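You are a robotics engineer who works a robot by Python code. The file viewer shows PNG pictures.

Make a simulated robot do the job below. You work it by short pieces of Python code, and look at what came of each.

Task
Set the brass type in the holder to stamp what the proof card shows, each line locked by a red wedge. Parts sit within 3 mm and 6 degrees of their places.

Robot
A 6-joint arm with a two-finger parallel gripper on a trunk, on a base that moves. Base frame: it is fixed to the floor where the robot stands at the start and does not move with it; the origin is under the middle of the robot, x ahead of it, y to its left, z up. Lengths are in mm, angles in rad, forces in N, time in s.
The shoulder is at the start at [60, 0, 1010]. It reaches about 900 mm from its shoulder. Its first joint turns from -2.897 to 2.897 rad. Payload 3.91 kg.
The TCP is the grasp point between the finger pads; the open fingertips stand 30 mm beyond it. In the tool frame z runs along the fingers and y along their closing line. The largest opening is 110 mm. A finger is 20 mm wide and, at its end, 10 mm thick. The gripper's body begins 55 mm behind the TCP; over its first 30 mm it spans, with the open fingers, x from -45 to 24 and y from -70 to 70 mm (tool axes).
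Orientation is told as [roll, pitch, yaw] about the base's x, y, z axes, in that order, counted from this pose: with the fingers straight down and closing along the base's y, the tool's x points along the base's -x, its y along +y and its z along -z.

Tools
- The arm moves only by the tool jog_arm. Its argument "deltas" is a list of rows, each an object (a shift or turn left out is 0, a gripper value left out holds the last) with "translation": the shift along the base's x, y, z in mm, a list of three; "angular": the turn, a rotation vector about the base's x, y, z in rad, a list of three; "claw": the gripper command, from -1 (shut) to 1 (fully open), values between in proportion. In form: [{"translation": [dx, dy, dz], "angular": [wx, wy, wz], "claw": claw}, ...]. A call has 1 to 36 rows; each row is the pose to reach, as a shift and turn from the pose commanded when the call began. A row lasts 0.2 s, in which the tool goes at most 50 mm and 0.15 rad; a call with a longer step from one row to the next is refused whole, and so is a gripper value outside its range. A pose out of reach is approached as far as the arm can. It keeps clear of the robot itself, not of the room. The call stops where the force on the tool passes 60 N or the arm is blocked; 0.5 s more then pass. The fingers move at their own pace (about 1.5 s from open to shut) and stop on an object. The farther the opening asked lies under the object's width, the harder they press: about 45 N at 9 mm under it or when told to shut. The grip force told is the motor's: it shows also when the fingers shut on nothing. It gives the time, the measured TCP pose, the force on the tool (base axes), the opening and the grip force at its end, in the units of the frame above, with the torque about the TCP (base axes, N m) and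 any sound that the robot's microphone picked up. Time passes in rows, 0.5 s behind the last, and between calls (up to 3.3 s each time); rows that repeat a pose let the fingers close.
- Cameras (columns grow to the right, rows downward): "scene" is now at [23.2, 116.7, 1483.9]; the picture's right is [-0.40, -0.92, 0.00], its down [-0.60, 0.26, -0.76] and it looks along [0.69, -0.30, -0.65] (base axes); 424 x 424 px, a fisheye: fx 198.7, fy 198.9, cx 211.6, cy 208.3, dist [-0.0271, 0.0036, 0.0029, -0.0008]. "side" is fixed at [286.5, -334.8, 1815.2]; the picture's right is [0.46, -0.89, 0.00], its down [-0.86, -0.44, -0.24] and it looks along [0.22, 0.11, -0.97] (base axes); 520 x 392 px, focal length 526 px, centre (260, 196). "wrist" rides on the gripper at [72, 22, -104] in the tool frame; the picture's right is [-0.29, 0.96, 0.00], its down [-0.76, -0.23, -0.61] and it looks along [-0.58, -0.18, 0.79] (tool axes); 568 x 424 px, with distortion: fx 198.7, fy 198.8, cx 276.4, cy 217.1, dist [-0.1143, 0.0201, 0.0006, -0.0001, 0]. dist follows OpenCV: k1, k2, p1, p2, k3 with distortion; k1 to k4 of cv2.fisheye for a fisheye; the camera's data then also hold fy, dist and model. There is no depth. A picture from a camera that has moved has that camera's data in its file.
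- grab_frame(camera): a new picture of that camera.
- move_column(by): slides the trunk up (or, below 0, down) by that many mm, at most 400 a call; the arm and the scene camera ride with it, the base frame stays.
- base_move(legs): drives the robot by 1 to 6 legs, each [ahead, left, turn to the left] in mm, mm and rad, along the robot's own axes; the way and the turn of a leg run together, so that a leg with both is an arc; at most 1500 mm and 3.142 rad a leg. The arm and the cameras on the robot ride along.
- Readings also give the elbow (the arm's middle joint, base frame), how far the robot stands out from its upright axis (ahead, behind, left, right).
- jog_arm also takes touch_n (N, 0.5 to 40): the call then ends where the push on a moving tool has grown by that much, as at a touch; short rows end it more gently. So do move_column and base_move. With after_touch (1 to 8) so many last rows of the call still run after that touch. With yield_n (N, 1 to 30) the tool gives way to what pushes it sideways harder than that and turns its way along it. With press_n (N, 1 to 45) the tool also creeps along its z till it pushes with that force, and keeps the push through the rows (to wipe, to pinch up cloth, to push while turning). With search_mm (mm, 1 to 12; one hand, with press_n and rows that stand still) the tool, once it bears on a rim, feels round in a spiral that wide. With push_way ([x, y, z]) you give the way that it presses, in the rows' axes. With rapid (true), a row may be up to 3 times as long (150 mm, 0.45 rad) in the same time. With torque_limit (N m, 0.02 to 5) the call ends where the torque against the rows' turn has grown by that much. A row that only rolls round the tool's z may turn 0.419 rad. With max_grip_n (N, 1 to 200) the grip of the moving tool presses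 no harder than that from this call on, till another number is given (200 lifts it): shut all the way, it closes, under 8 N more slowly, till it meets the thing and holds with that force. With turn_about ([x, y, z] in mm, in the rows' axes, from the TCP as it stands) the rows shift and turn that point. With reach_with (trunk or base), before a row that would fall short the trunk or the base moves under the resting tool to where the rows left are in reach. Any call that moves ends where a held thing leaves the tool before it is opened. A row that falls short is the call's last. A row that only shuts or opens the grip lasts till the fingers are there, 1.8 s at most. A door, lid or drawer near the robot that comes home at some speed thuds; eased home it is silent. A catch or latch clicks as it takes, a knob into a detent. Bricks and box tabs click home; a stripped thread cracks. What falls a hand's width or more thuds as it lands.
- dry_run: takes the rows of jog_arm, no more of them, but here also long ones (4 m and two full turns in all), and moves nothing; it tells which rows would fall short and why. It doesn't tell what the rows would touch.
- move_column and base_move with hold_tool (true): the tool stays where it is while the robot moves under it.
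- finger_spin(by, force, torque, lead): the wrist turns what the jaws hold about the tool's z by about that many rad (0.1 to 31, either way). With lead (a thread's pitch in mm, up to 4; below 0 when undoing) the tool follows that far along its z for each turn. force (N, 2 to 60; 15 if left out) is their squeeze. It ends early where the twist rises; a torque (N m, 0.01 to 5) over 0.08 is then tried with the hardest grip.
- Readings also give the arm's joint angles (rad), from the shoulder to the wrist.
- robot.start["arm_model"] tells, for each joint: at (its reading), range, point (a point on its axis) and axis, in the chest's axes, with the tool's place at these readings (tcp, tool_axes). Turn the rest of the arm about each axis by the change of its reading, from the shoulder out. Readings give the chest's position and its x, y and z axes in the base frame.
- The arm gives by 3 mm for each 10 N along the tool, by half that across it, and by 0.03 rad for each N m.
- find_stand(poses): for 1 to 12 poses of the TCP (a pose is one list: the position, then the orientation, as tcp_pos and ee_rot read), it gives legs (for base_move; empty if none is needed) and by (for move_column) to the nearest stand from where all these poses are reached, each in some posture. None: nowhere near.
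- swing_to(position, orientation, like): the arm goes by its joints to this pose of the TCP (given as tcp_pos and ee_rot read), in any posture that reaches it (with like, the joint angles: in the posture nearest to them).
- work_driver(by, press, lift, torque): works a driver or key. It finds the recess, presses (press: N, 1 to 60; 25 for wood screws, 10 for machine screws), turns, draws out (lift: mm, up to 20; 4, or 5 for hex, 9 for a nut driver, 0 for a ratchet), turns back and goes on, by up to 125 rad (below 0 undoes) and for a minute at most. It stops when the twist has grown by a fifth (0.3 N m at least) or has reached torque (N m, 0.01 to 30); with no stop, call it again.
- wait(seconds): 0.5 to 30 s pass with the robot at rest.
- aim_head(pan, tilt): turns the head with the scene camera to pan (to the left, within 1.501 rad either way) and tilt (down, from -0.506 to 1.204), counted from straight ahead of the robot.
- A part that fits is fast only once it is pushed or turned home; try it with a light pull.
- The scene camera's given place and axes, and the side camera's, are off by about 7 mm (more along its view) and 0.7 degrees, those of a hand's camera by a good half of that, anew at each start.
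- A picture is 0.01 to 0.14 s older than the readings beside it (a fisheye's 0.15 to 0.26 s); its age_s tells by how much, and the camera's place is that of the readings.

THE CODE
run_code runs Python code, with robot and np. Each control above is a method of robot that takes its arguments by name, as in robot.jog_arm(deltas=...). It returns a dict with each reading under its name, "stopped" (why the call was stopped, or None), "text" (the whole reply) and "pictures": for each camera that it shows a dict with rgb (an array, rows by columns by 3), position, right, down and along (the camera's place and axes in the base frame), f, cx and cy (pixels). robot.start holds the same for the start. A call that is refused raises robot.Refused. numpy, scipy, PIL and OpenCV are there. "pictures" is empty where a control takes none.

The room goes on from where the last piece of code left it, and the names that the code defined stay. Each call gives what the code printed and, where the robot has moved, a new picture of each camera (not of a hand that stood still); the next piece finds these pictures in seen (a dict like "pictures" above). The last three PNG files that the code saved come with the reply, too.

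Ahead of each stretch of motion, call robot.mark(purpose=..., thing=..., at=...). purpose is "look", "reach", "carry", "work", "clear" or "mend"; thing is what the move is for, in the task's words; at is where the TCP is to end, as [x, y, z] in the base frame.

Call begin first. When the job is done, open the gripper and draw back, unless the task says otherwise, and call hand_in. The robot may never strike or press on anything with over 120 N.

Request:
begin()

```text
The code runs in /workdir/runs/start0.
clock: 0.0
tcp_pos: [267.1, -294.8, 1066.0]
ee_rot: [0.001, 0.0, 0.001]
wrist_force: [-0.3, -0.1, 1.6]
moment: [-0.04, 0.02, 0.02]
grip_width: 109.9
finger_force: 0.0
joint angles: [0.955, 0.187, 0.0, 1.599, 0.0, 1.358, -0.955]
elbow: [83.1, -34.2, 1373.0]
trunk travel left (down, up): [-450.0, 140.0]
robot x, y, heading: [-2.5, 1.7, 0.0]
stands out: [322.0, 296.0, 296.0, 364.0]
chest position: [0.5, -0.0, 1010.3]
chest axes: [[1.0, 0.0, -0.0001], [0.0, 1.0, 0.0001], [0.0001, -0.0001, 1.0]]
head pan, tilt: [-0.408, 0.714]
at 0 s; pictures: scene, wrist, side
```

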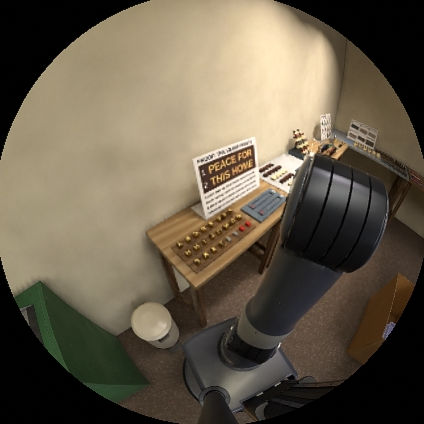

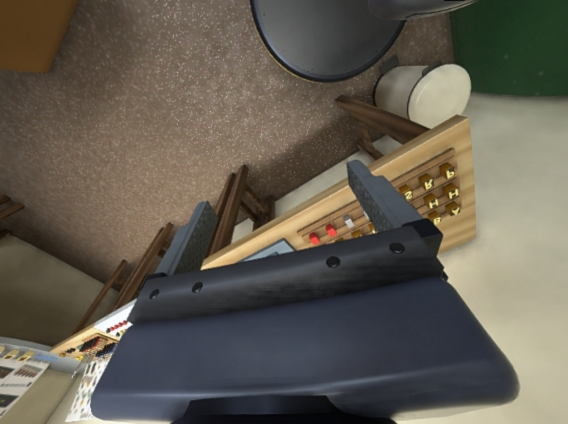

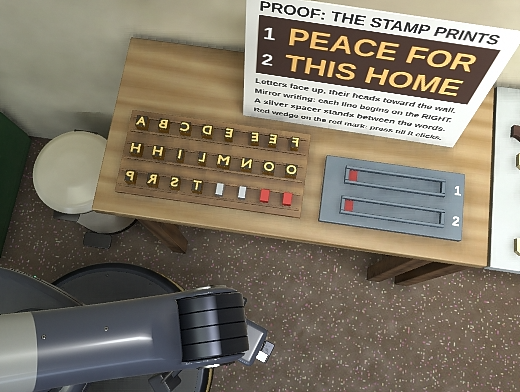

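```python
from PIL import Image
import cv2, json
print(robot.start.keys())
for k,v in robot.start.items():
    if k not in('pictures',): print(k,v)
P=robot.start['pictures']
for k,v in P.items():
    print(k,{a:(b if a!='rgb' else b.shape) for a,b in v.items()})
im=P['side']['rgb']
def crop(im,x0,y0,x1,y1,s,name):
    c=im[y0:y1,x0:x1]
    c=cv2.resize(c,None,fx=s,fy=s,interpolation=cv2.INTER_CUBIC)
    Image.fromarray(c).save(name)
crop(im,105,95,320,225,6,'a.png')
crop(im,310,140,480,250,7,'b.png')
crop(im,235,0,520,155,4,'c.png')
```

```text
dict_keys(['stopped', 'text', 'clock', 'tcp_pos', 'ee_rot', 'wrist_force', 'moment', 'grip_width', 'finger_force', 'joint angles', 'elbow', 'trunk travel left (down, up)', 'robot x, y, heading', 'stands out', 'chest position', 'chest axes', 'head pan, tilt', 'pictures', 'arm_model'])
stopped None
text clock: 0.0
tcp_pos: [267.1, -294.8, 1066.0]
ee_rot: [0.001, 0.0, 0.001]
wrist_force: [-0.3, -0.1, 1.6]
moment: [-0.04, 0.02, 0.02]
grip_width: 109.9
finger_force: 0.0
joint angles: [0.955, 0.187, 0.0, 1.599, 0.0, 1.358, -0.955]
elbow: [83.1, -34.2, 1373.0]
trunk travel left (down, up): [-450.0, 140.0]
robot x, y, heading: [-2.5, 1.7, 0.0]
stands out: [322.0, 296.0, 296.0, 364.0]
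chest position: [0.5, -0.0, 1010.3]
chest axes: [[1.0, 0.0, -0.0001], [0.0, 1.0, 0.0001], [0.0001, -0.0001, 1.0]]
head pan, tilt: [-0.408, 0.714]
clock 0.0
tcp_pos [267.1, -294.8, 1066.0]
ee_rot [0.001, 0.0, 0.001]
wrist_force [-0.3, -0.1, 1.6]
moment [-0.04, 0.02, 0.02]
grip_width 109.9
finger_force 0.0
joint angles [0.955, 0.187, 0.0, 1.599, 0.0, 1.358, -0.955]
elbow [83.1, -34.2, 1373.0]
trunk travel left (down, up) [-450.0, 140.0]
robot x, y, heading [-2.5, 1.7, 0.0]
stands out [322.0, 296.0, 296.0, 364.0]
chest position [0.5, -0.0, 1010.3]
chest axes [[1.0, 0.0, -0.0001], [0.0, 1.0, 0.0001], [0.0001, -0.0001, 1.0]]
head pan, tilt [-0.408, 0.714]
arm_model {'at': [0.95539, 0.18605, 0.0, 1.59837, 0.0, 1.35734, -0.95539], 'range': [[-2.86234, 2.86234], [-1.46608, 2.05949], [0.0, 0.0], [0.03491, 2.6529], [-2.86234, 2.86234], [-2.00713, 2.00713], [-3.00197, 3.00197]], 'point': [[59.9, 0.1, -165.5], [59.9, 0.1, 0.2], [71.6, -16.4, 107.5], [81.7, -30.8, 363.4], [138.7, -111.4, 311.3], [267.6, -293.7, 262.9], [267.6, -293.7, 192.9]], 'axis': [[0.0001, -0.0001, -1.0], [0.8165, 0.5773, 0.0], [0.0, 0.0, 0.0], [0.8165, 0.5773, 0.0], [0.5642, -0.798, -0.2118], [0.8165, 0.5773, 0.0], [0.0, -0.0001, -1.0]], 'slides': [False, False, False, False, False, False, False], 'tcp': [267.6, -293.7, 57.9], 'tool_axes': [[-1.0, -0.0001, 0.0], [-0.0001, 1.0, -0.0001], [0.0, -0.0001, -1.0]]}
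scene {'position': array([  23.2,  116.7, 1483.9]), 'right': array([-0.3972, -0.9177,  0.    ]), 'down': array([-0.601 ,  0.2602, -0.7557]), 'along': array([ 0.6935, -0.3001, -0.6549]), 'f': 198.7, 'cx': 211.6, 'cy': 208.3, 'fy': 198.9, 'dist': array([-0.0271,  0.0036,  0.0029, -0.0008]), 'model': 'fisheye', 'age_s': 0.225, 'rgb': (424, 424, 3)}
wrist {'position': array([ 194.6, -273.8, 1170.5]), 'right': array([2.897e-01, 9.571e-01, 4.000e-04]), 'down': array([ 0.7602, -0.2303,  0.6075]), 'along': array([ 0.5815, -0.1757, -0.7944]), 'f': 198.7, 'cx': 276.4, 'cy': 217.1, 'fy': 198.8, 'dist': array([-1.143e-01,  2.010e-02,  6.000e-04, -1.000e-04,  0.000e+00]), 'model': 'radial', 'age_s': 0.024, 'rgb': (424, 568, 3)}
side {'position': array([ 286.5, -334.8, 1815.2]), 'right': array([ 0.4582, -0.8888,  0.    ]), 'down': array([-0.8621, -0.4444, -0.2436]), 'along': array([ 0.2165,  0.1116, -0.9699]), 'f': 526.2, 'cx': 260.0, 'cy': 196.0, 'age_s': 0.071, 'rgb': (392, 520, 3)}
at 0 s; pictures: a.png, b.png, c.png
```

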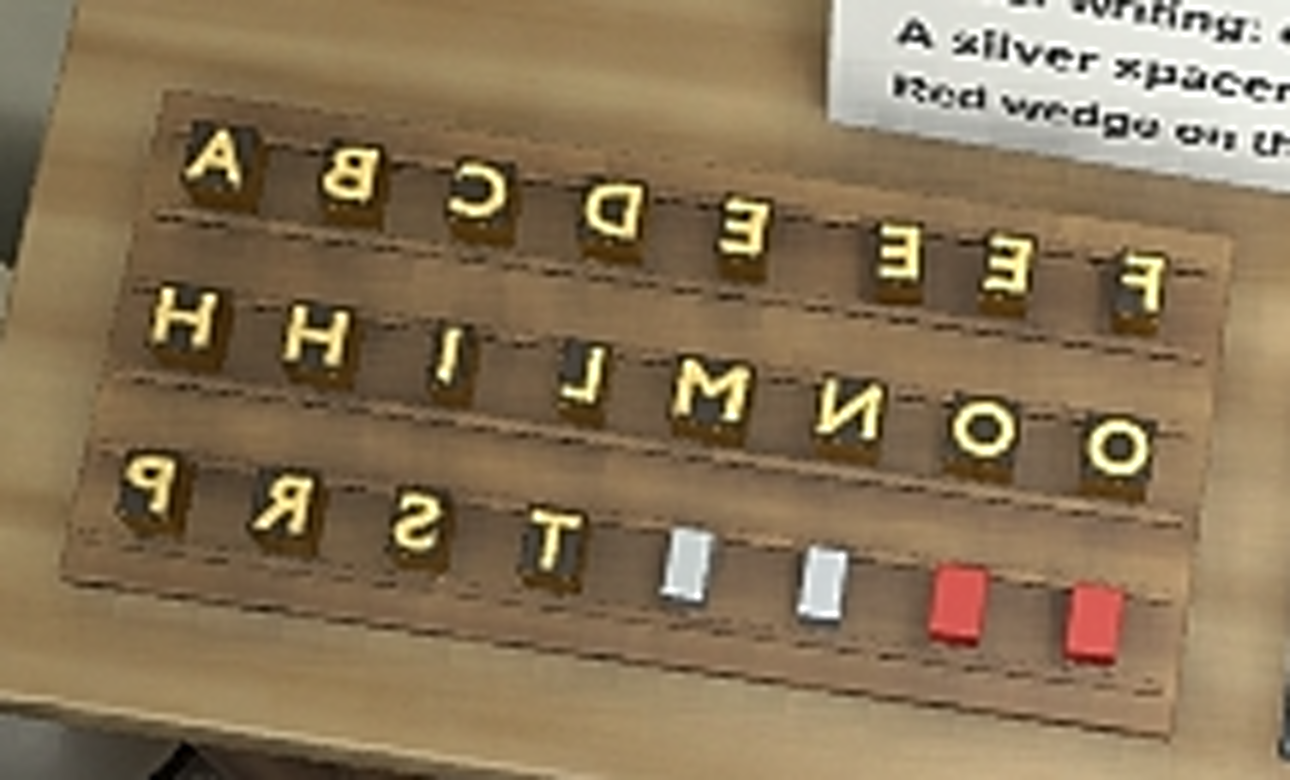

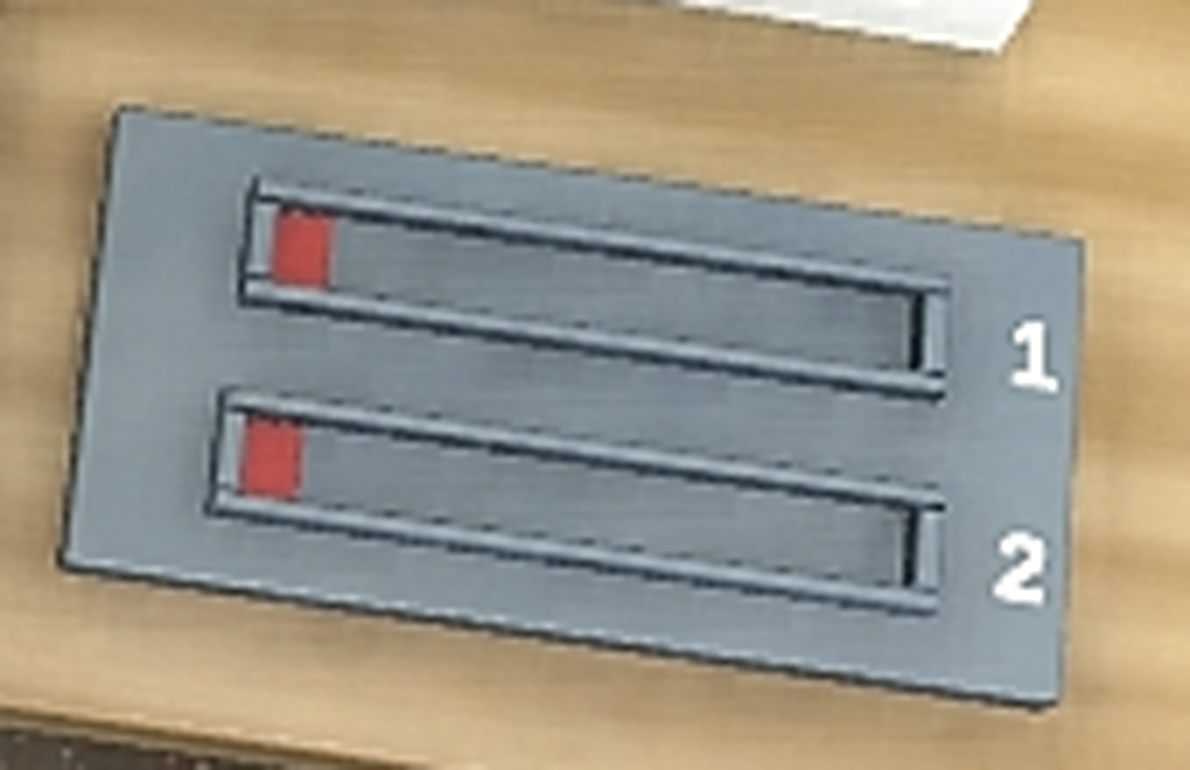

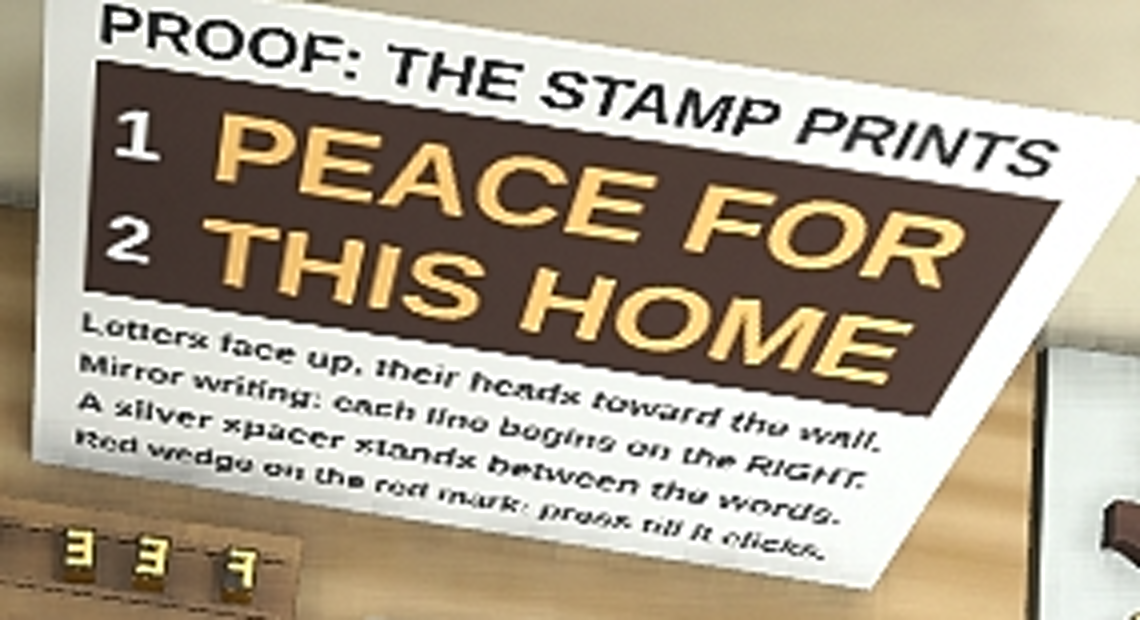

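```python
def proj(cam,X):
    X=np.atleast_2d(np.array(X,float))
    R=np.array([cam['right'],cam['down'],cam['along']])
    c=(X-cam['position'])@R.T
    x=c[:,0]/c[:,2]; y=c[:,1]/c[:,2]
    m=cam.get('model')
    fx=cam['f']; fy=cam.get('fy',fx)
    if m=='fisheye':
        r=np.hypot(c[:,0],c[:,1]); th=np.arctan2(r,c[:,2]); k=cam['dist']
        td=th*(1+k[0]*th**2+k[1]*th**4+k[2]*th**6+k[3]*th**8)
        x=c[:,0]/r*td; y=c[:,1]/r*td
    elif m=='radial':
        k1,k2,p1,p2,k3=cam['dist']; r2=x*x+y*y
        g=1+k1*r2+k2*r2**2+k3*r2**3
        x,y=x*g+2*p1*x*y+p2*(r2+2*x*x), y*g+p1*(r2+2*y*y)+2*p2*x*y
    return np.c_[fx*x+cam['cx'],fy*y+cam['cy']]
def ray(cam,uv):
    uv=np.atleast_2d(np.array(uv,float))
    fx=cam['f']; fy=cam.get('fy',fx)
    K=np.array([[fx,0,cam['cx']],[0,fy,cam['cy']],[0,0,1]])
    m=cam.get('model')
    if m=='fisheye':
        p=cv2.fisheye.undistortPoints(uv[:,None,:],K,np.array(cam['dist']))[:,0]
    elif m=='radial':
        p=cv2.undistortPointsIter(uv[:,None,:],K,np.array(cam['dist']),None,None,(3,100,1e-10))[:,0]
    else:
        p=(uv-[cam['cx'],cam['cy']])/fx
    R=np.array([cam['right'],cam['down'],cam['along']])
    d=np.c_[p,np.ones(len(p))]@R
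    return d/np.linalg.norm(d,axis=1)[:,None]
def onz(cam,uv,z):
    d=ray(cam,uv); t=(z-cam['position'][2])/d[:,2]
    return cam['position']+d*t[:,None]
def tri(obs):
    A=np.zeros((3,3));b=np.zeros(3)
    for cam,uv in obs:
        d=ray(cam,uv)[0]; M=np.eye(3)-np.outer(d,d); A+=M; b+=M@cam['position']
    X=np.linalg.solve(A,b)
    return X,[np.round(proj(c,X)[0]-uv,2) for c,uv in obs]
def avg(cam,n=8):
    L=[robot.grab_frame(camera=cam)['pictures'][cam] for i in range(n)]
    c=dict(L[-1]); c['rgb']=np.mean([l['rgb'].astype(float) for l in L],0).round().astype(np.uint8)
    c['sd']=np.std([l['rgb'].astype(float) for l in L],0).mean()
    return c
S0=avg('side');C0=avg('scene');W0=avg('wrist')
print(S0['sd'],C0['sd'],W0['sd'])
crop(C0['rgb'],140,130,310,300,7,'a.png')
crop(W0['rgb'],230,100,490,280,5,'b.png')
crop(S0['rgb'],0,0,520,392,2.5,'c.png')
```

```text
0.6828717413115373 0.6440511465954125 3.9917621339939946
at 0 s; pictures: a.png, b.png, c.png
```

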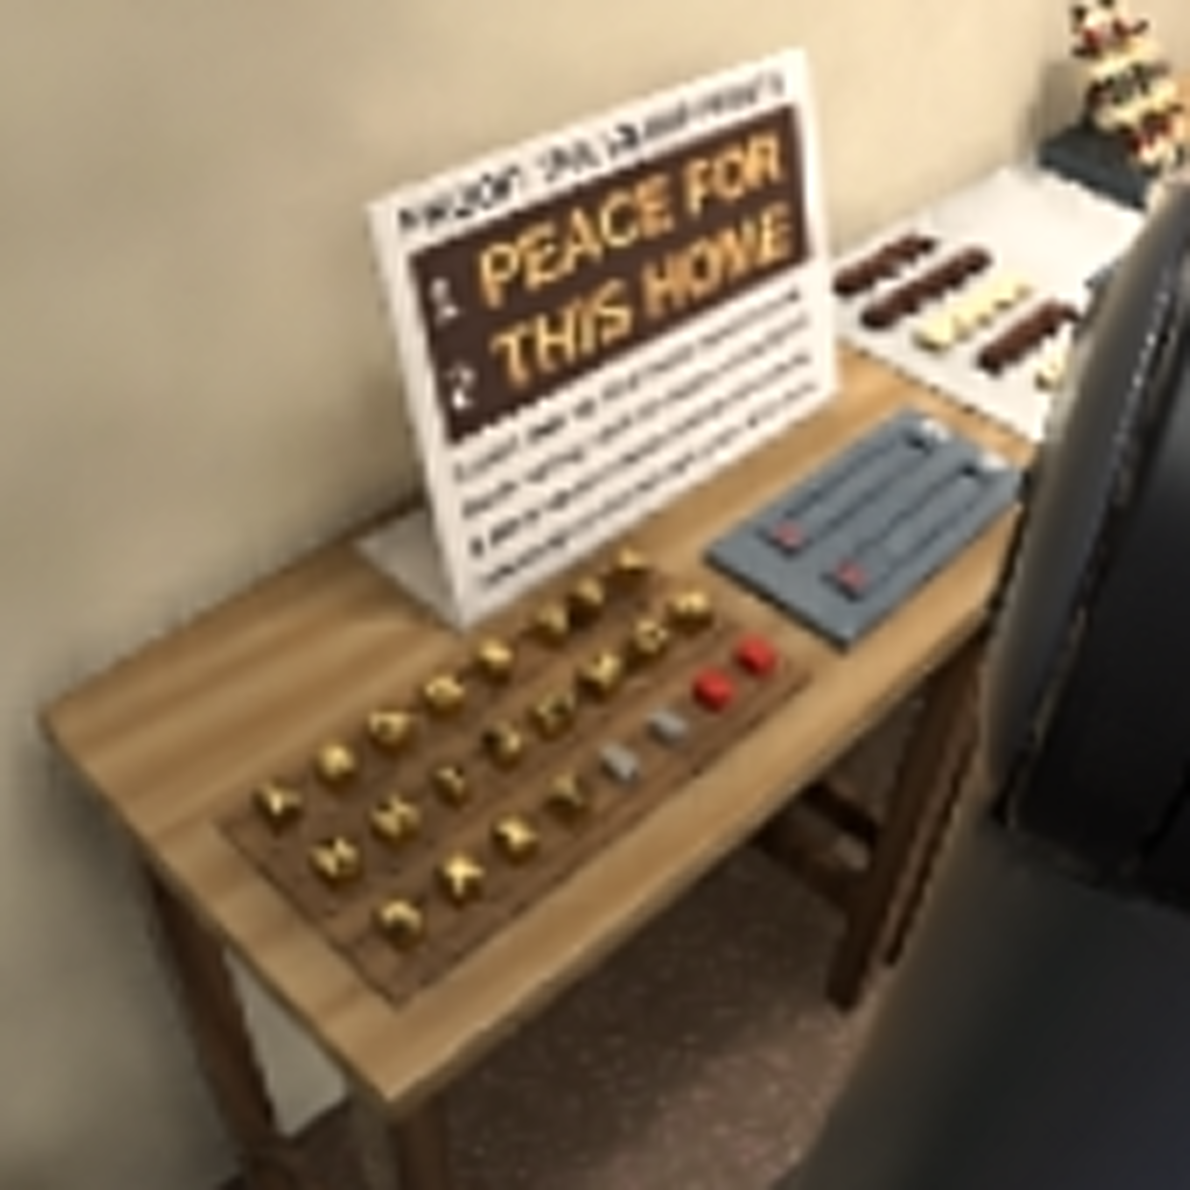

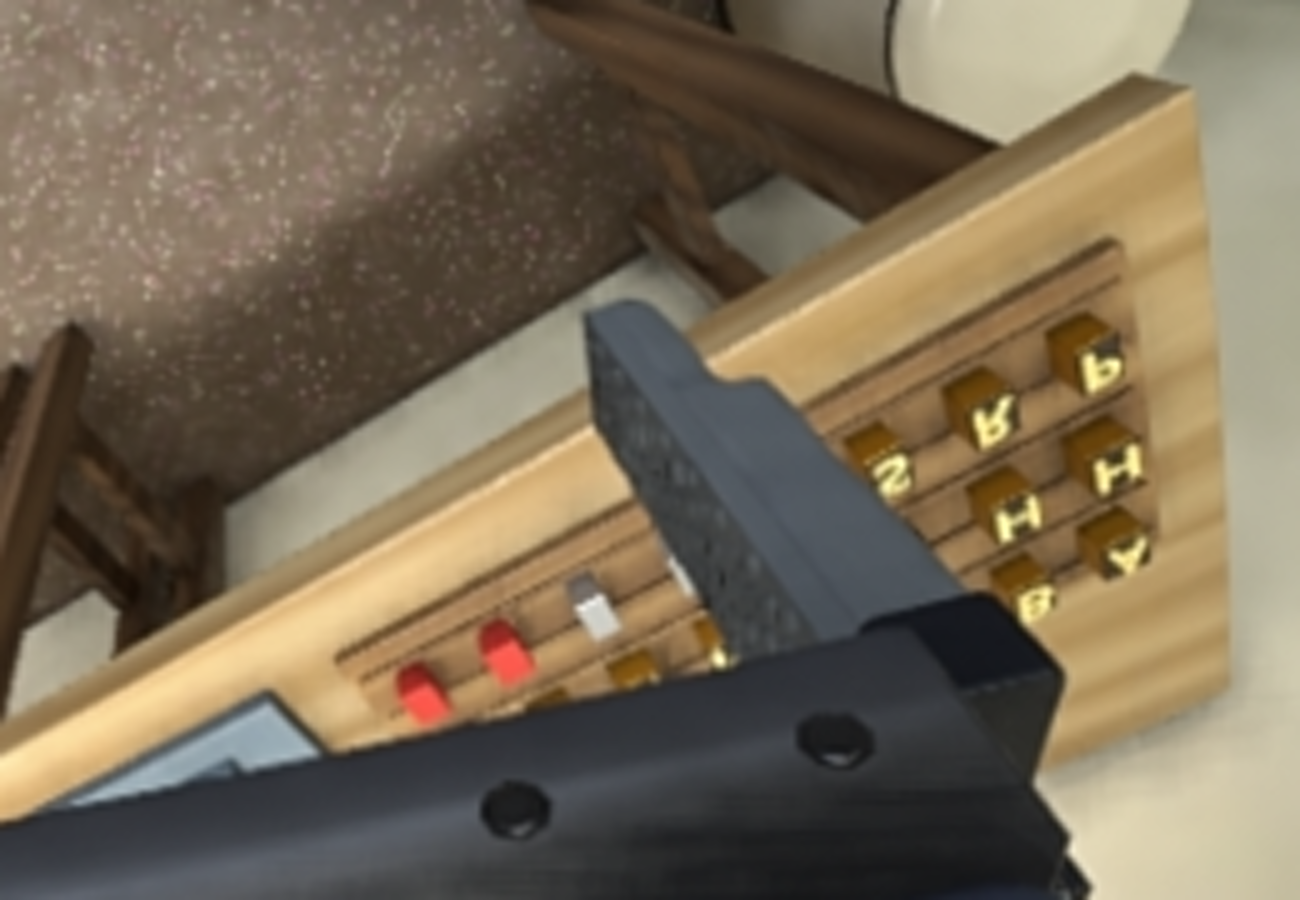

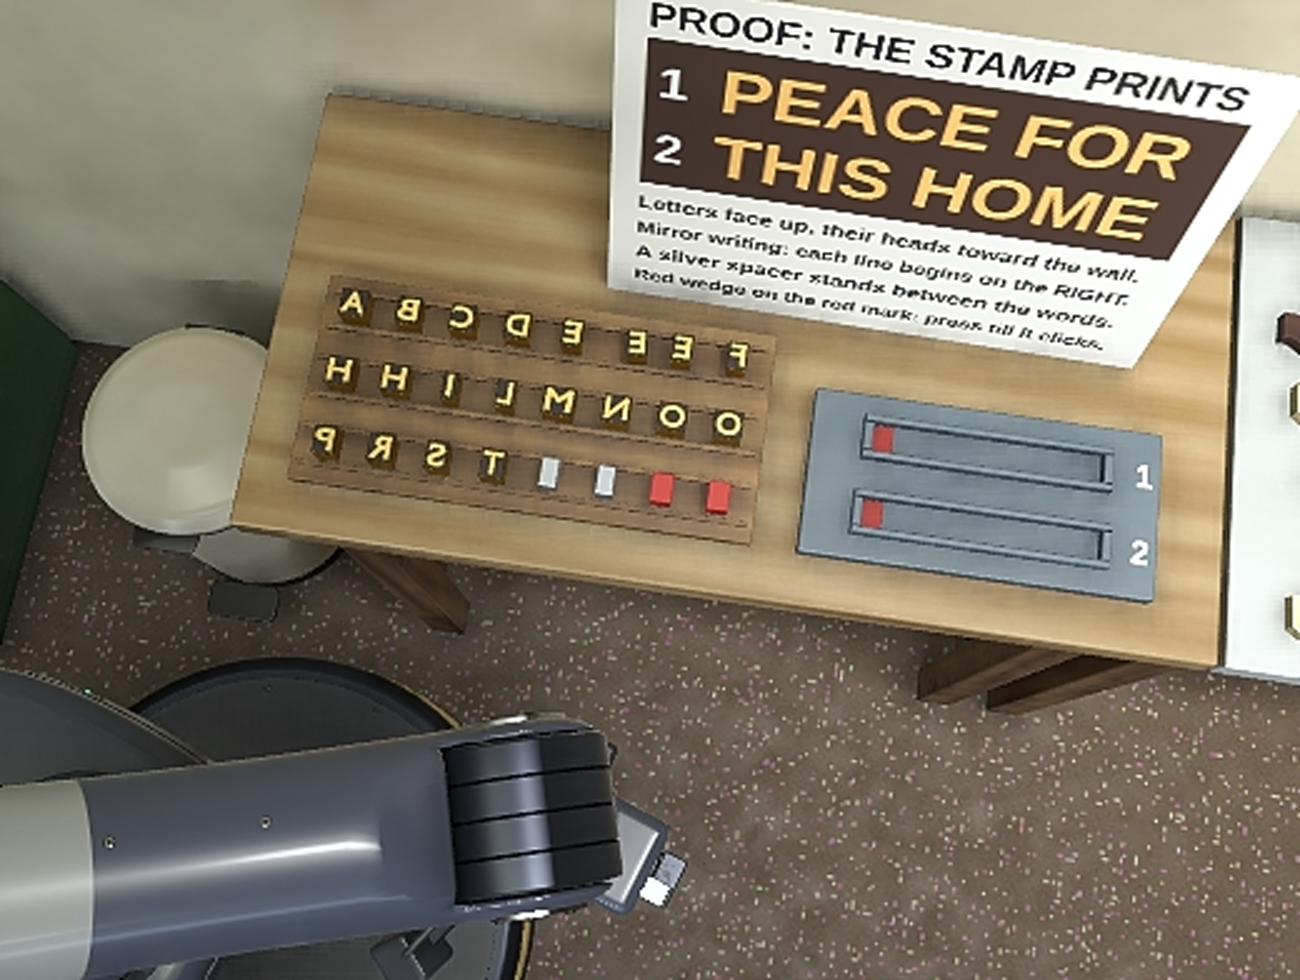

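```python
def sA(u,v): return np.array([105+u/6,95+v/6])
def sB(u,v): return np.array([310+u/7,140+v/7])
def sC(u,v): return np.array([u/2.5,v/2.5])
def cA(u,v): return np.array([140+u/7,130+v/7])
def wB(u,v): return np.array([230+u/5,100+v/5])
pts={'tabFL':[(S0,sC(232,524)),(C0,cA(388,1103)),(W0,wB(1193,90))],
'tabBL':[(S0,sC(329,95)),(C0,cA(42,715)),(W0,wB(1230,685))],
'P':[(S0,sA(150,482)),(C0,cA(400,915)),(W0,wB(1103,372))],
'A':[(S0,sA(217,155)),(C0,cA(277,800)),(W0,wB(1127,555))],
'w2':[(S0,sA(1095,620)),(C0,cA(759,652)),(W0,wB(428,702))],
'w1':[(S0,sA(960,600)),(C0,cA(714,686)),(W0,wB(512,662))],
'sp2':[(S0,sA(823,582)),(C0,cA(668,720)),(W0,wB(598,617))],
'holdFL':[(S0,sB(62,562)),(C0,cA(845,640)),(W0,wB(270,698))],
'holdBL':[(S0,sB(120,108)),(C0,cA(705,550))],
'holdBR':[(S0,sB(1084,240)),(C0,cA(915,408))],
'red1':[(S0,sB(302,248)),(C0,cA(787,537))],
'red2':[(S0,sB(270,458)),(C0,cA(850,575))],
'cardBL':[(S0,sC(608,287)),(C0,cA(462,628))],
'cardBR':[(S0,sC(1132,367)),(C0,cA(838,392))],
'cardTR':[(S0,sC(1305,77)),(C0,cA(803,48))],
'trayFL':[(S0,sA(62,578)),(C0,cA(398,1003)),(W0,wB(1115,240))],
'trayFR':[(S0,sA(1170,738)),(C0,cA(812,675)),(W0,wB(337,660))],
}
T={}
for k,o in pts.items():
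    X,e=tri(o); T[k]=X; print(k,X.round(1),e)
    if len(o)==3: print('    s+w',tri([o[0],o[2]])[0].round(1),' s+c',tri(o[:2])[0].round(1))
```

```text
tabFL [338.6  44.9 824.4] [array([4.57, 0.79]), array([-0.27,  1.23]), array([4.71, 0.26])]
    s+w [341.   58.5 803.1]  s+c [334.2  45.  844.3]
tabBL [689.1 166.9 818.3] [array([4.46, 2.88]), array([-1.06,  1.04]), array([2.59, 1.92])]
    s+w [700.8 183.2 800.1]  s+c [678.6 163.2 838.8]
P [425.1   3.  859.6] [array([4.72, 1.2 ]), array([-0.33,  1.32]), array([4.54, 1.06])]
    s+w [429.2  13.1 842.9]  s+c [419.2   4.2 878.5]
A [530.1  41.2 854.4] [array([4.74, 1.82]), array([-0.59,  1.44]), array([3.87, 1.86])]
    s+w [536.8  52.7 837.4]  s+c [522.1  41.  875. ]
w2 [ 519.  -276.8  858.4] [array([1.87, 1.35]), array([0.05, 1.42]), array([1.88, 2.76])]
    s+w [ 522.1 -275.7  846.5]  s+c [ 516.7 -273.3  870.8]
w1 [ 506.2 -236.8  857.3] [array([2.22, 1.19]), array([0.14, 1.35]), array([2.29, 2.4 ])]
    s+w [ 508.7 -235.2  846.4]  s+c [ 503.7 -233.2  869.6]
sp2 [ 492.4 -197.1  857.1] [array([2.9, 1.2]), array([0.22, 1.52]), array([3.04, 2.46])]
    s+w [ 495.  -194.7  844.8]  s+c [ 489.1 -193.1  871.5]
holdFL [ 512.9 -346.4  843.1] [array([1.7 , 0.58]), array([0.61, 1.88]), array([2.19, 3.39])]
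    s+w [ 513.9 -347.2  830.8]  s+c [ 511.1 -341.4  857.3]
holdBL [ 632.  -301.7  853.6] [array([-0.05, -0.19]), array([0.06, 0.04])]
holdBR [ 717.6 -551.6  853. ] [array([0.03, 0.24]), array([-0.07, -0.04])]
red1 [ 618.7 -362.4  854.9] [array([-0.13, -0.59]), array([0.2 , 0.11])]
red2 [ 561.1 -378.5  859.8] [array([-0.23, -1.17]), array([0.4 , 0.22])]
cardBL [ 633.4 -118.9  848.6] [array([0.08, 0.24]), array([-0.1 , -0.04])]
cardBR [ 763.8 -509.3  848. ] [array([-0.32, -1.4 ]), array([0.42, 0.22])]
cardTR [ 837.  -482.3 1127.3] [array([0.02, 0.18]), array([-0.05, -0.03])]
trayFL [387.9  20.2 833. ] [array([5.08, 1.58]), array([-0.38,  1.56]), array([4.98, 1.49])]
    s+w [392.8  35.3 807.9]  s+c [382.6  20.9 855.3]
trayFR [ 501.4 -312.4  837.7] [array([1.48, 0.62]), array([0.43, 1.52]), array([1.84, 2.75])]
    s+w [ 502.8 -312.5  826.7]  s+c [ 500.  -308.7  849.4]
at 0 s; pictures: none, as the robot has not moved
```

```python
TH=np.radians(18.8)
U=np.array([np.cos(TH),np.sin(TH),0]);V=np.array([-np.sin(TH),np.cos(TH),0]);Z=np.array([0,0,1.])
def uvz(X): X=np.array(X); return np.stack([X@U,X@V,X@Z],-1)
def xyz(p): p=np.array(p,float); return p[...,0:1]*U+p[...,1:2]*V+p[...,2:3]*Z
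for k in T: print(k,uvz(T[k]).round(0))
print('box',uvz(onz(C0,[(349,352),(375,370)],0)).round(0),uvz(onz(W0,[(52,70),(0,70)],0)).round(0))
print('box tri',tri([(C0,(398,274)),(W0,(52,70))]))
print('legs',uvz(onz(S0,[sC(460,632),sC(922,700),sC(995,712)],0)).round(0))
yaw=TH-np.pi/2
poses=[list(xyz(p))+[0,0,yaw] for p in [(510,-125,870),(400,-130,870),(470,-720,870),(410,-720,870),(470,-720,950),(510,-125,950)]]
print(robot.find_stand(poses=[[float(x) for x in p] for p in poses])['text'])
crop(C0['rgb'],0,0,424,424,3,'a.png')
crop(W0['rgb'],0,0,568,424,2.5,'b.png')
```

```text
tabFL [335. -67. 824.]
tabBL [706. -64. 818.]
P [ 403. -134.  860.]
A [ 515. -132.  854.]
w2 [ 402. -429.  858.]
w1 [ 403. -387.  857.]
sp2 [ 403. -345.  857.]
holdFL [ 374. -493.  843.]
holdBL [ 501. -489.  854.]
holdBR [ 502. -753.  853.]
red1 [ 469. -542.  855.]
red2 [ 409. -539.  860.]
cardBL [ 561. -317.  849.]
cardBR [ 559. -728.  848.]
cardTR [ 637. -726. 1127.]
trayFL [ 374. -106.  833.]
trayFR [ 374. -457.  838.]
box [[ -683.  -688.     0.]
 [-1046.  -685.     0.]] [[ -662. -1235.     0.]
 [ -813. -1454.     0.]]
box tri (array([   8.83206396, -549.75344601,  959.36235453]), [array([-23.74,  -4.61]), array([-1305.85,  -842.71])])
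legs [[ 375. -112.    0.]
 [ 376. -754.    0.]
 [ 375. -854.    0.]]
legs: [[150.0, -225.0, 0.0]]
by: 100.0
at 0 s; pictures: scene, wrist, side, a.png, b.png
```

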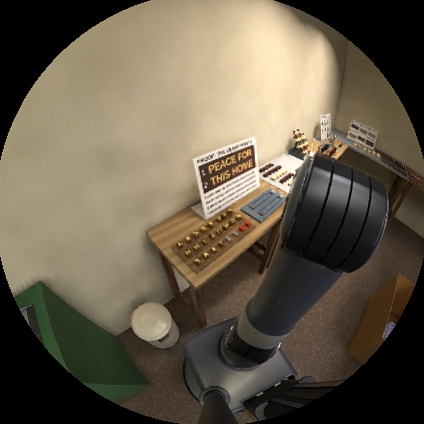

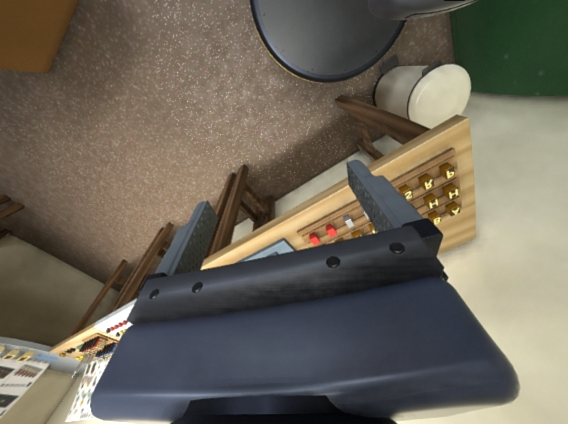

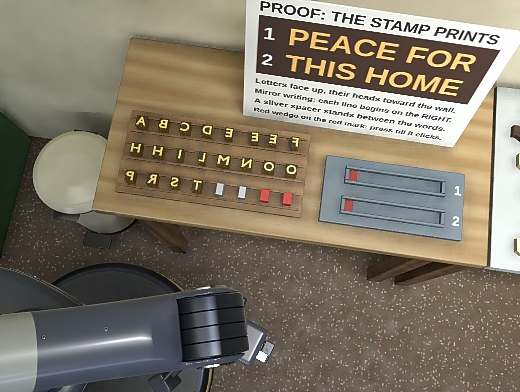

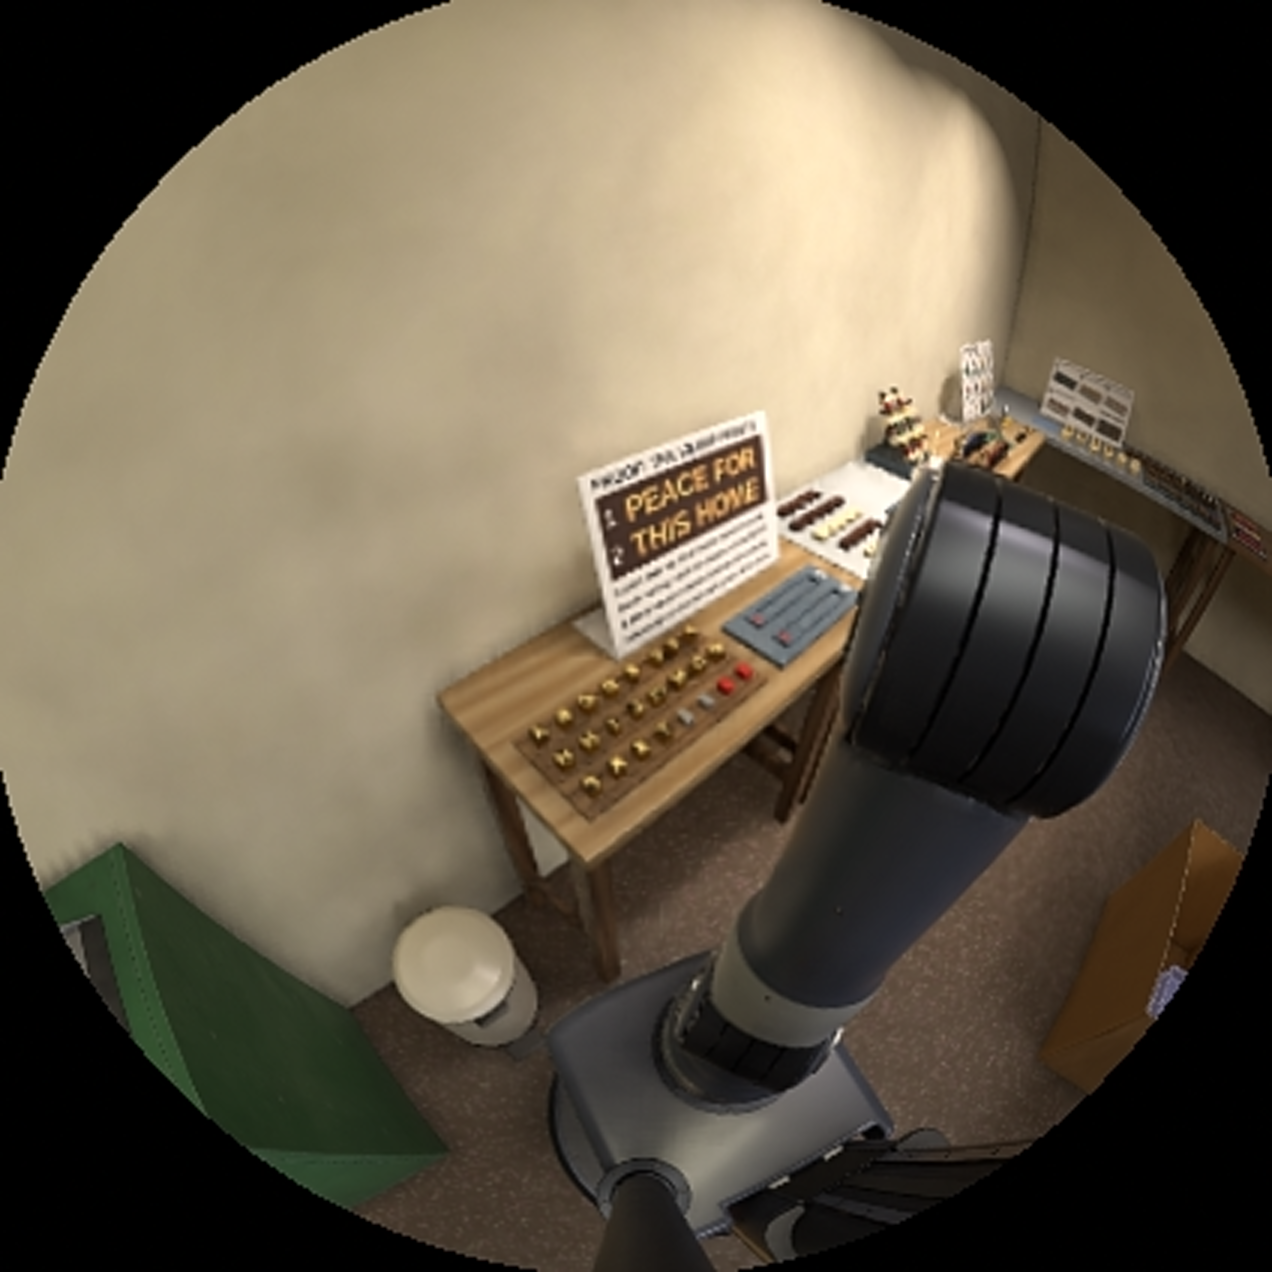

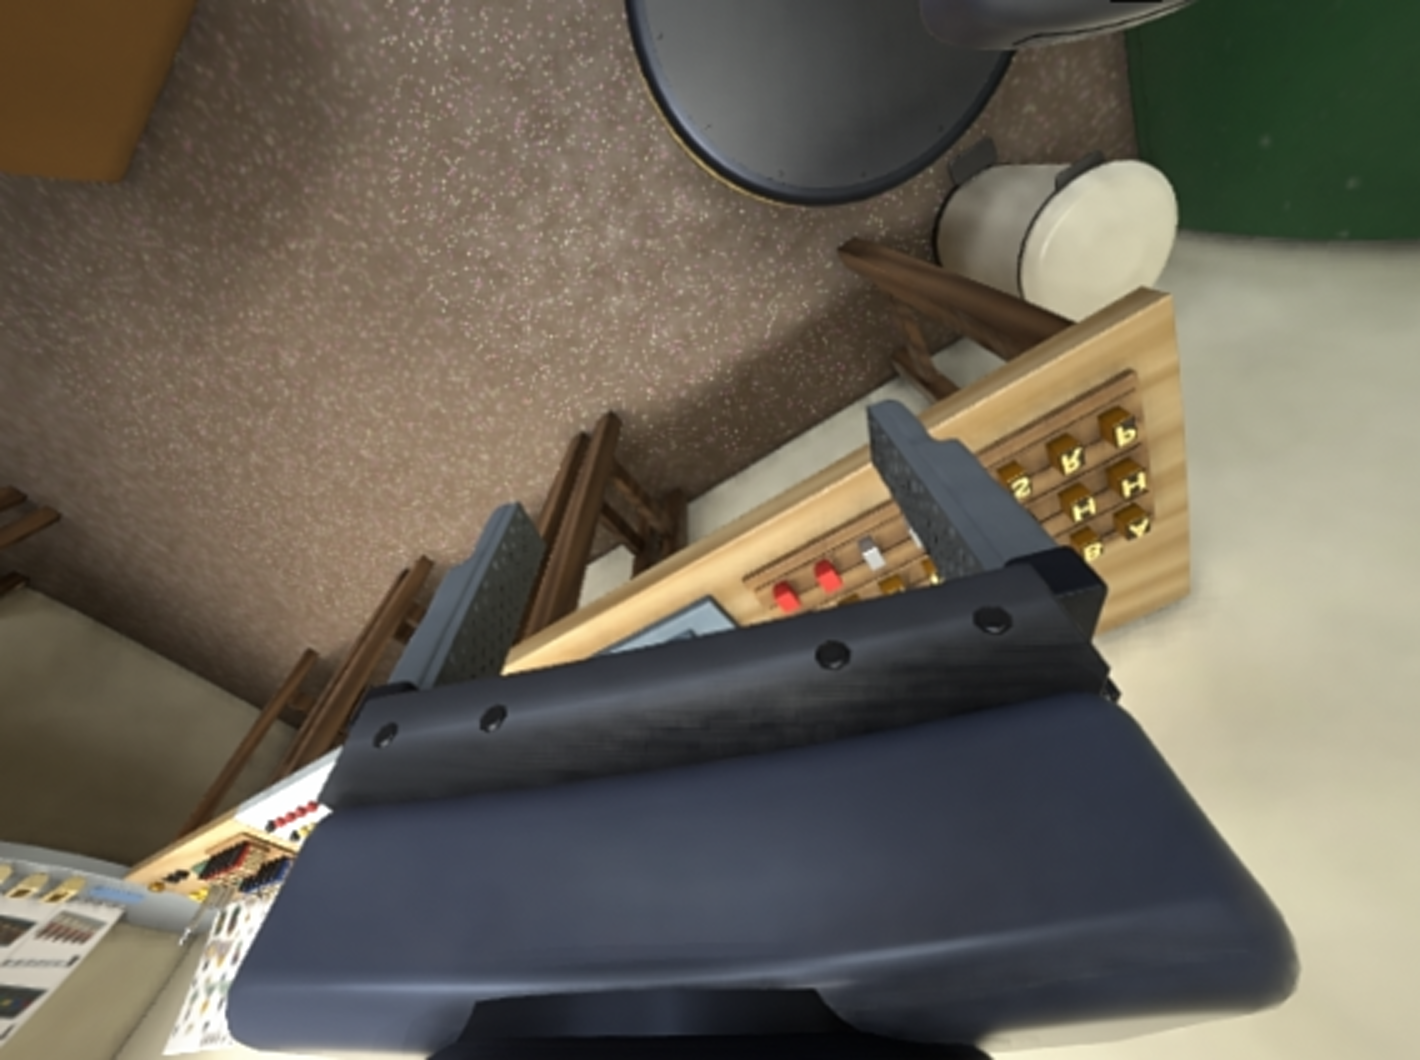

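```python
leg=xyz((-10,-410,0))-np.array([-2.5,1.7,0])
robot.mark(purpose="reach",thing="brass type (stand in front of tray and holder)",at=[float(x) for x in np.array(robot.start['tcp_pos'])+leg])
r=robot.base_move(legs=[[float(leg[0]),float(leg[1]),0.0]])
print(r['text'])
```

```text
clock: 2.6
tcp_pos: [392.0, -682.2, 1069.0]
ee_rot: [0.001, 0.0, 0.001]
wrist_force: [0.5, -0.3, -0.4]
moment: [0.0, 0.01, 0.01]
grip_width: 109.9
finger_force: 0.2
joint angles: [0.955, 0.187, 0.0, 1.599, 0.0, 1.358, -0.955]
elbow: [205.8, -420.4, 1372.5]
trunk travel left (down, up): [-450.0, 140.0]
robot x, y, heading: [124.2, -387.4, -0.004]
stands out: [322.0, 296.0, 296.0, 364.0]
chest position: [124.6, -389.2, 1008.7]
chest axes: [[1.0, 0.0, 0.0], [0.0, 1.0, -0.0002], [0.0, 0.0002, 1.0]]
head pan, tilt: [-0.408, 0.714]
at 3 s; pictures: scene, wrist, side
```

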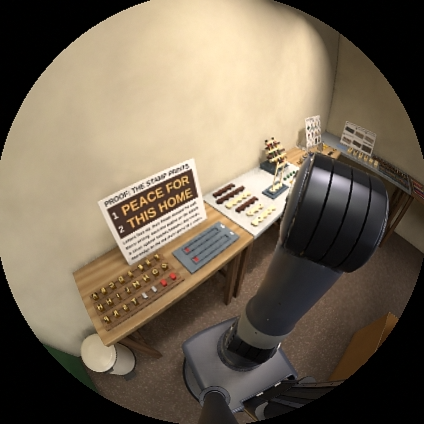

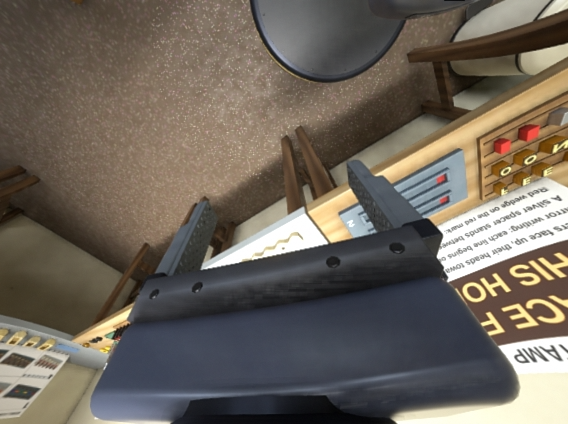

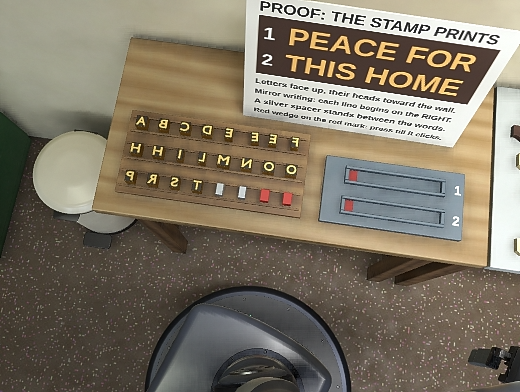

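```python
from scipy.spatial.transform import Rotation as Rot
from scipy.interpolate import PchipInterpolator
LOG=[]; VIEWS={}
cmd=dict(p=uvz(np.array([392.0,-682.6,1067.5])),yaw=0.0,open=110.)
def claw(o): return float(np.clip(o/55.-1,-1,1))
def rows_for(pts,yaw=None,op=None,vmax=42.,n=None,op_span=(0,1),ease=True):
    # pts: polyline in (u,v,z), already rounded; smooth time law
    P=np.vstack([cmd['p']]+[np.array(p,float) for p in pts])
    s=np.r_[0,np.cumsum(np.linalg.norm(np.diff(P,axis=0),axis=1))]
    L=s[-1]; dy=0 if yaw is None else yaw-cmd['yaw']
    if n is None: n=int(max(2,np.ceil(L/vmax*1.3+0.5),np.ceil(abs(dy)/0.14*1.3)))
    t=np.arange(1,n+1)/n
    f=0.5*t+0.5*(3*t*t-2*t**3) if ease else t
    rows=[]
    for ti,fi in zip(t,f):
        p=np.array([np.interp(fi*L,s,P[:,k]) for k in range(3)]) if L>0 else P[0]
        row={'translation':[float(x) for x in xyz(p-cmd['p'])],'angular':[0,0,float(dy*fi)]}
        if op is not None:
            g=np.clip((ti-op_span[0])/(op_span[1]-op_span[0]),0,1)
            row['claw']=claw(cmd['open']+(op-cmd['open'])*g)
        rows.append(row)
    return rows
def brief(r):
    print('t',r['clock'],'tcp',uvz(r['tcp_pos']).round(1),'cmd',cmd['p'].round(1),'rot',r['ee_rot'],'F',uvz(r['wrist_force']).round(1),'M',uvz(r['moment']).round(2),'w',r['grip_width'],'ff',r['finger_force'],'stop',r['stopped'])
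    known=('clock','tcp_pos','ee_rot','wrist_force','moment','grip_width','finger_force','joint angles','elbow','trunk travel','robot x, y','stands out','chest','head pan')
    for l in r['text'].split('\n'):
        if not l.startswith(known): print('   ',l)
def go(pts,yaw=None,op=None,vmax=42.,n=None,op_span=(0,1),ease=True,**kw):
    rows=rows_for(pts,yaw,op,vmax,n,op_span,ease)
    r=robot.jog_arm(deltas=rows,**kw)
    cmd['p']=np.array(pts[-1],float)
    if yaw is not None: cmd['yaw']=yaw
    if op is not None: cmd['open']=op
    LOG.append((dict(cmd),{k:v for k,v in r.items() if k!='pictures'}))
    brief(r); return r
def mark(purpose,thing,p): robot.mark(purpose=purpose,thing=thing,at=[float(x) for x in xyz(p)])
def snap(name,n=10):
    c=avg('wrist',n); c['cmd']=dict(cmd); c['read']=LOG[-1][1]; VIEWS[name]=c; return c
W1=avg('wrist'); C1=avg('scene'); S1=avg('side')
YAW=TH-np.pi/2
mark('reach','brass type P',(403,-134,880))
def bez(p0,p1,p2,n=12):
    t=np.linspace(0,1,n+1)[1:,None]; p0,p1,p2=map(np.array,(p0,p1,p2))
    return list((1-t)**2*p0+2*t*(1-t)*p1+t*t*p2)
r=go(bez(cmd['p'],(370,-740,1010),(405,-610,965)),yaw=YAW,op=38)
print(r['joint angles'])
c=snap('h0')
crop(c['rgb'],0,0,568,424,2.5,'a.png')
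```

```text
t 5.8 tcp [ 404.6 -611.4  963.6] cmd [ 405. -610.  965.] rot [-0.001, -0.001, -1.247] F [-0.2 -0.5 -0.4] M [-0.01  0.01  0.  ] w 38.0 ff 0.1 stop None
    joints allow a turn about the tool's z of: [1.92, -4.014]
[0.15, 0.414, 0.0, 1.653, -0.002, 1.075, 1.096]
at 6 s; pictures: scene, wrist, side, a.png
```

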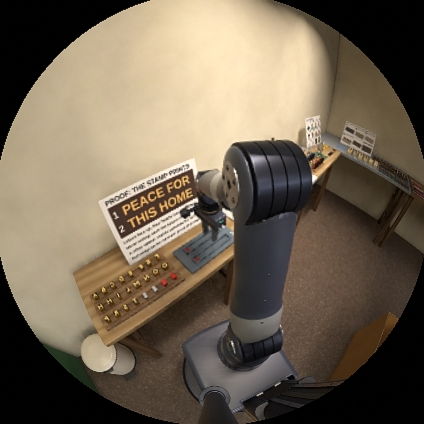

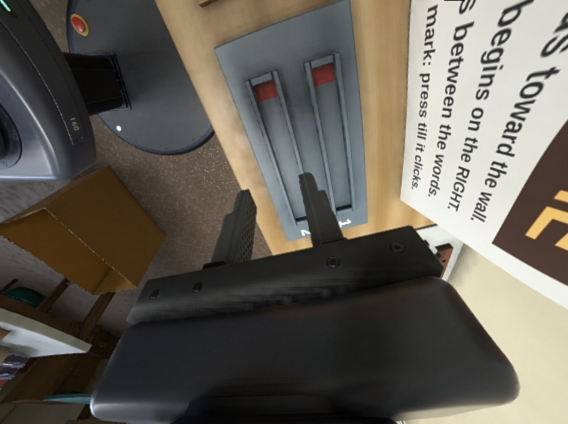

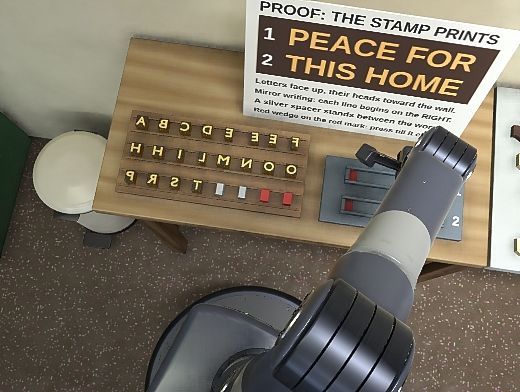

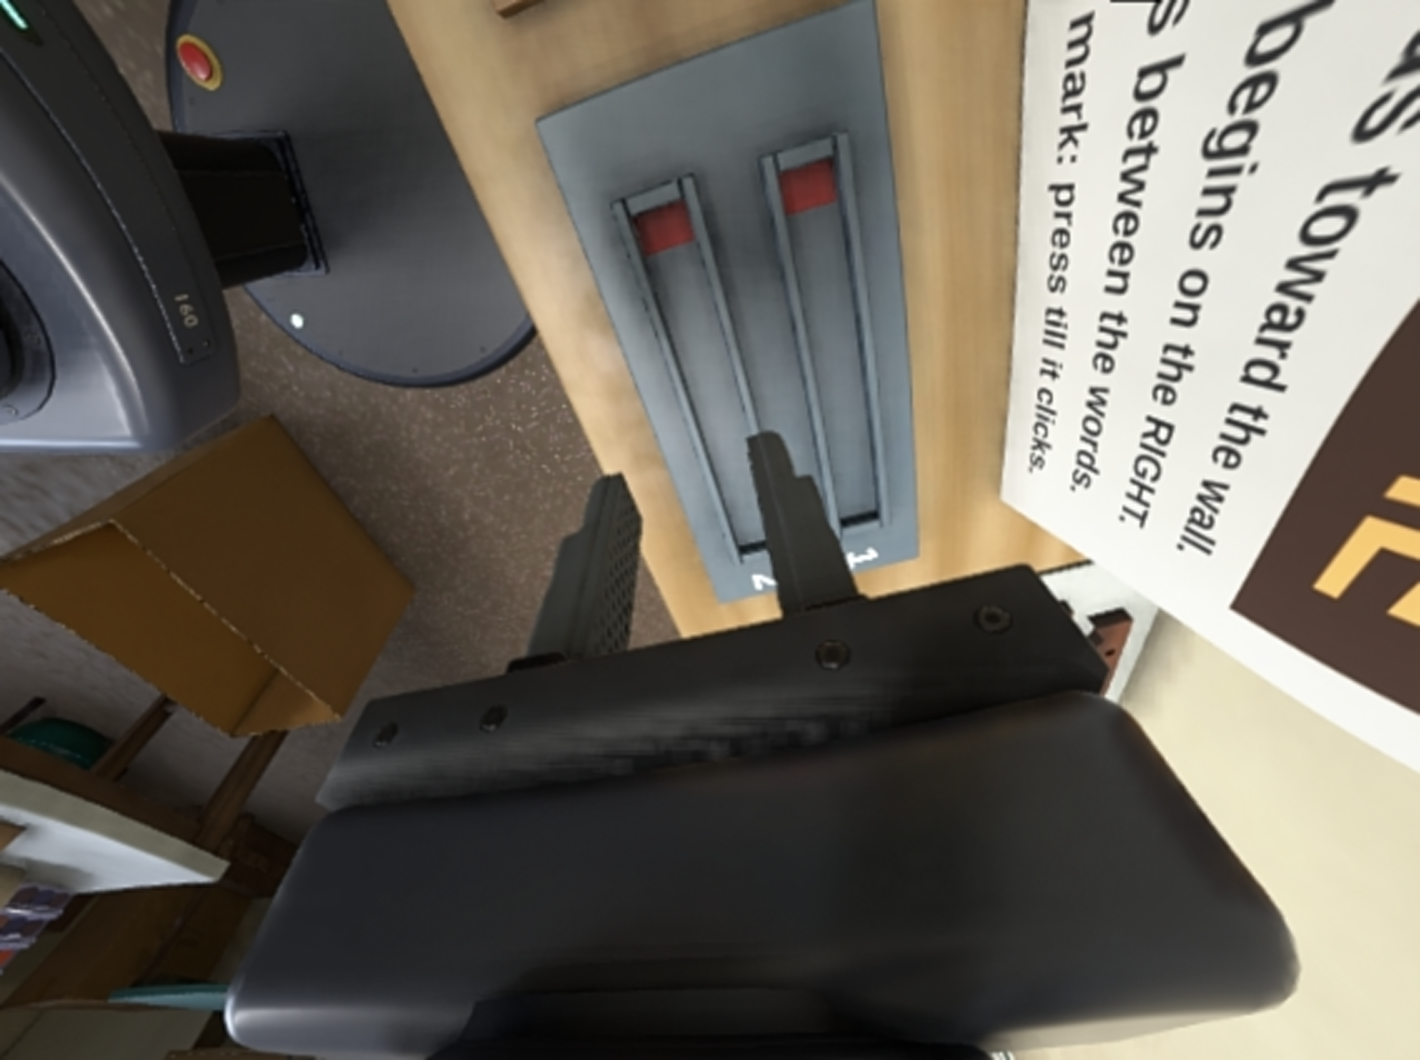

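```python
r=go([(405,-450,958)]); c1=snap('t1')
r=go([(404,-290,950)]); c2=snap('t2')
r=go([(403,-140,940)]); c3=snap('t3')
crop(c1['rgb'],120,0,520,280,3.5,'a.png')
crop(c2['rgb'],120,0,520,280,3.5,'b.png')
crop(c3['rgb'],120,0,520,280,3.5,'c.png')
```

```text
t 7.6 tcp [ 406.3 -452.6  956.1] cmd [ 405. -450.  958.] rot [-0.003, -0.002, -1.244] F [-0.5  0.1 -0.4] M [ 0.02 -0.05 -0.02] w 38.0 ff 0.1 stop None
    joints allow a turn about the tool's z of: [1.396, -4.363]
t 9.3 tcp [ 404.4 -291.   949.7] cmd [ 404. -290.  950.] rot [0.0, -0.004, -1.246] F [ 0.1 -0.6  0. ] M [-0.02  0.01  0.01] w 38.0 ff 0.0 stop None
    joints allow a turn about the tool's z of: [1.047, -4.887]
t 10.9 tcp [ 400.5 -139.1  940.3] cmd [ 403. -140.  940.] rot [-0.002, -0.001, -1.245] F [-0.4  0.6  0.6] M [ 0.02 -0.01  0.04] w 38.0 ff 0.2 stop None
    joints allow a turn about the tool's z of: [0.698, -5.236]
at 11 s; pictures: scene, wrist, side, a.png, b.png, c.png
```

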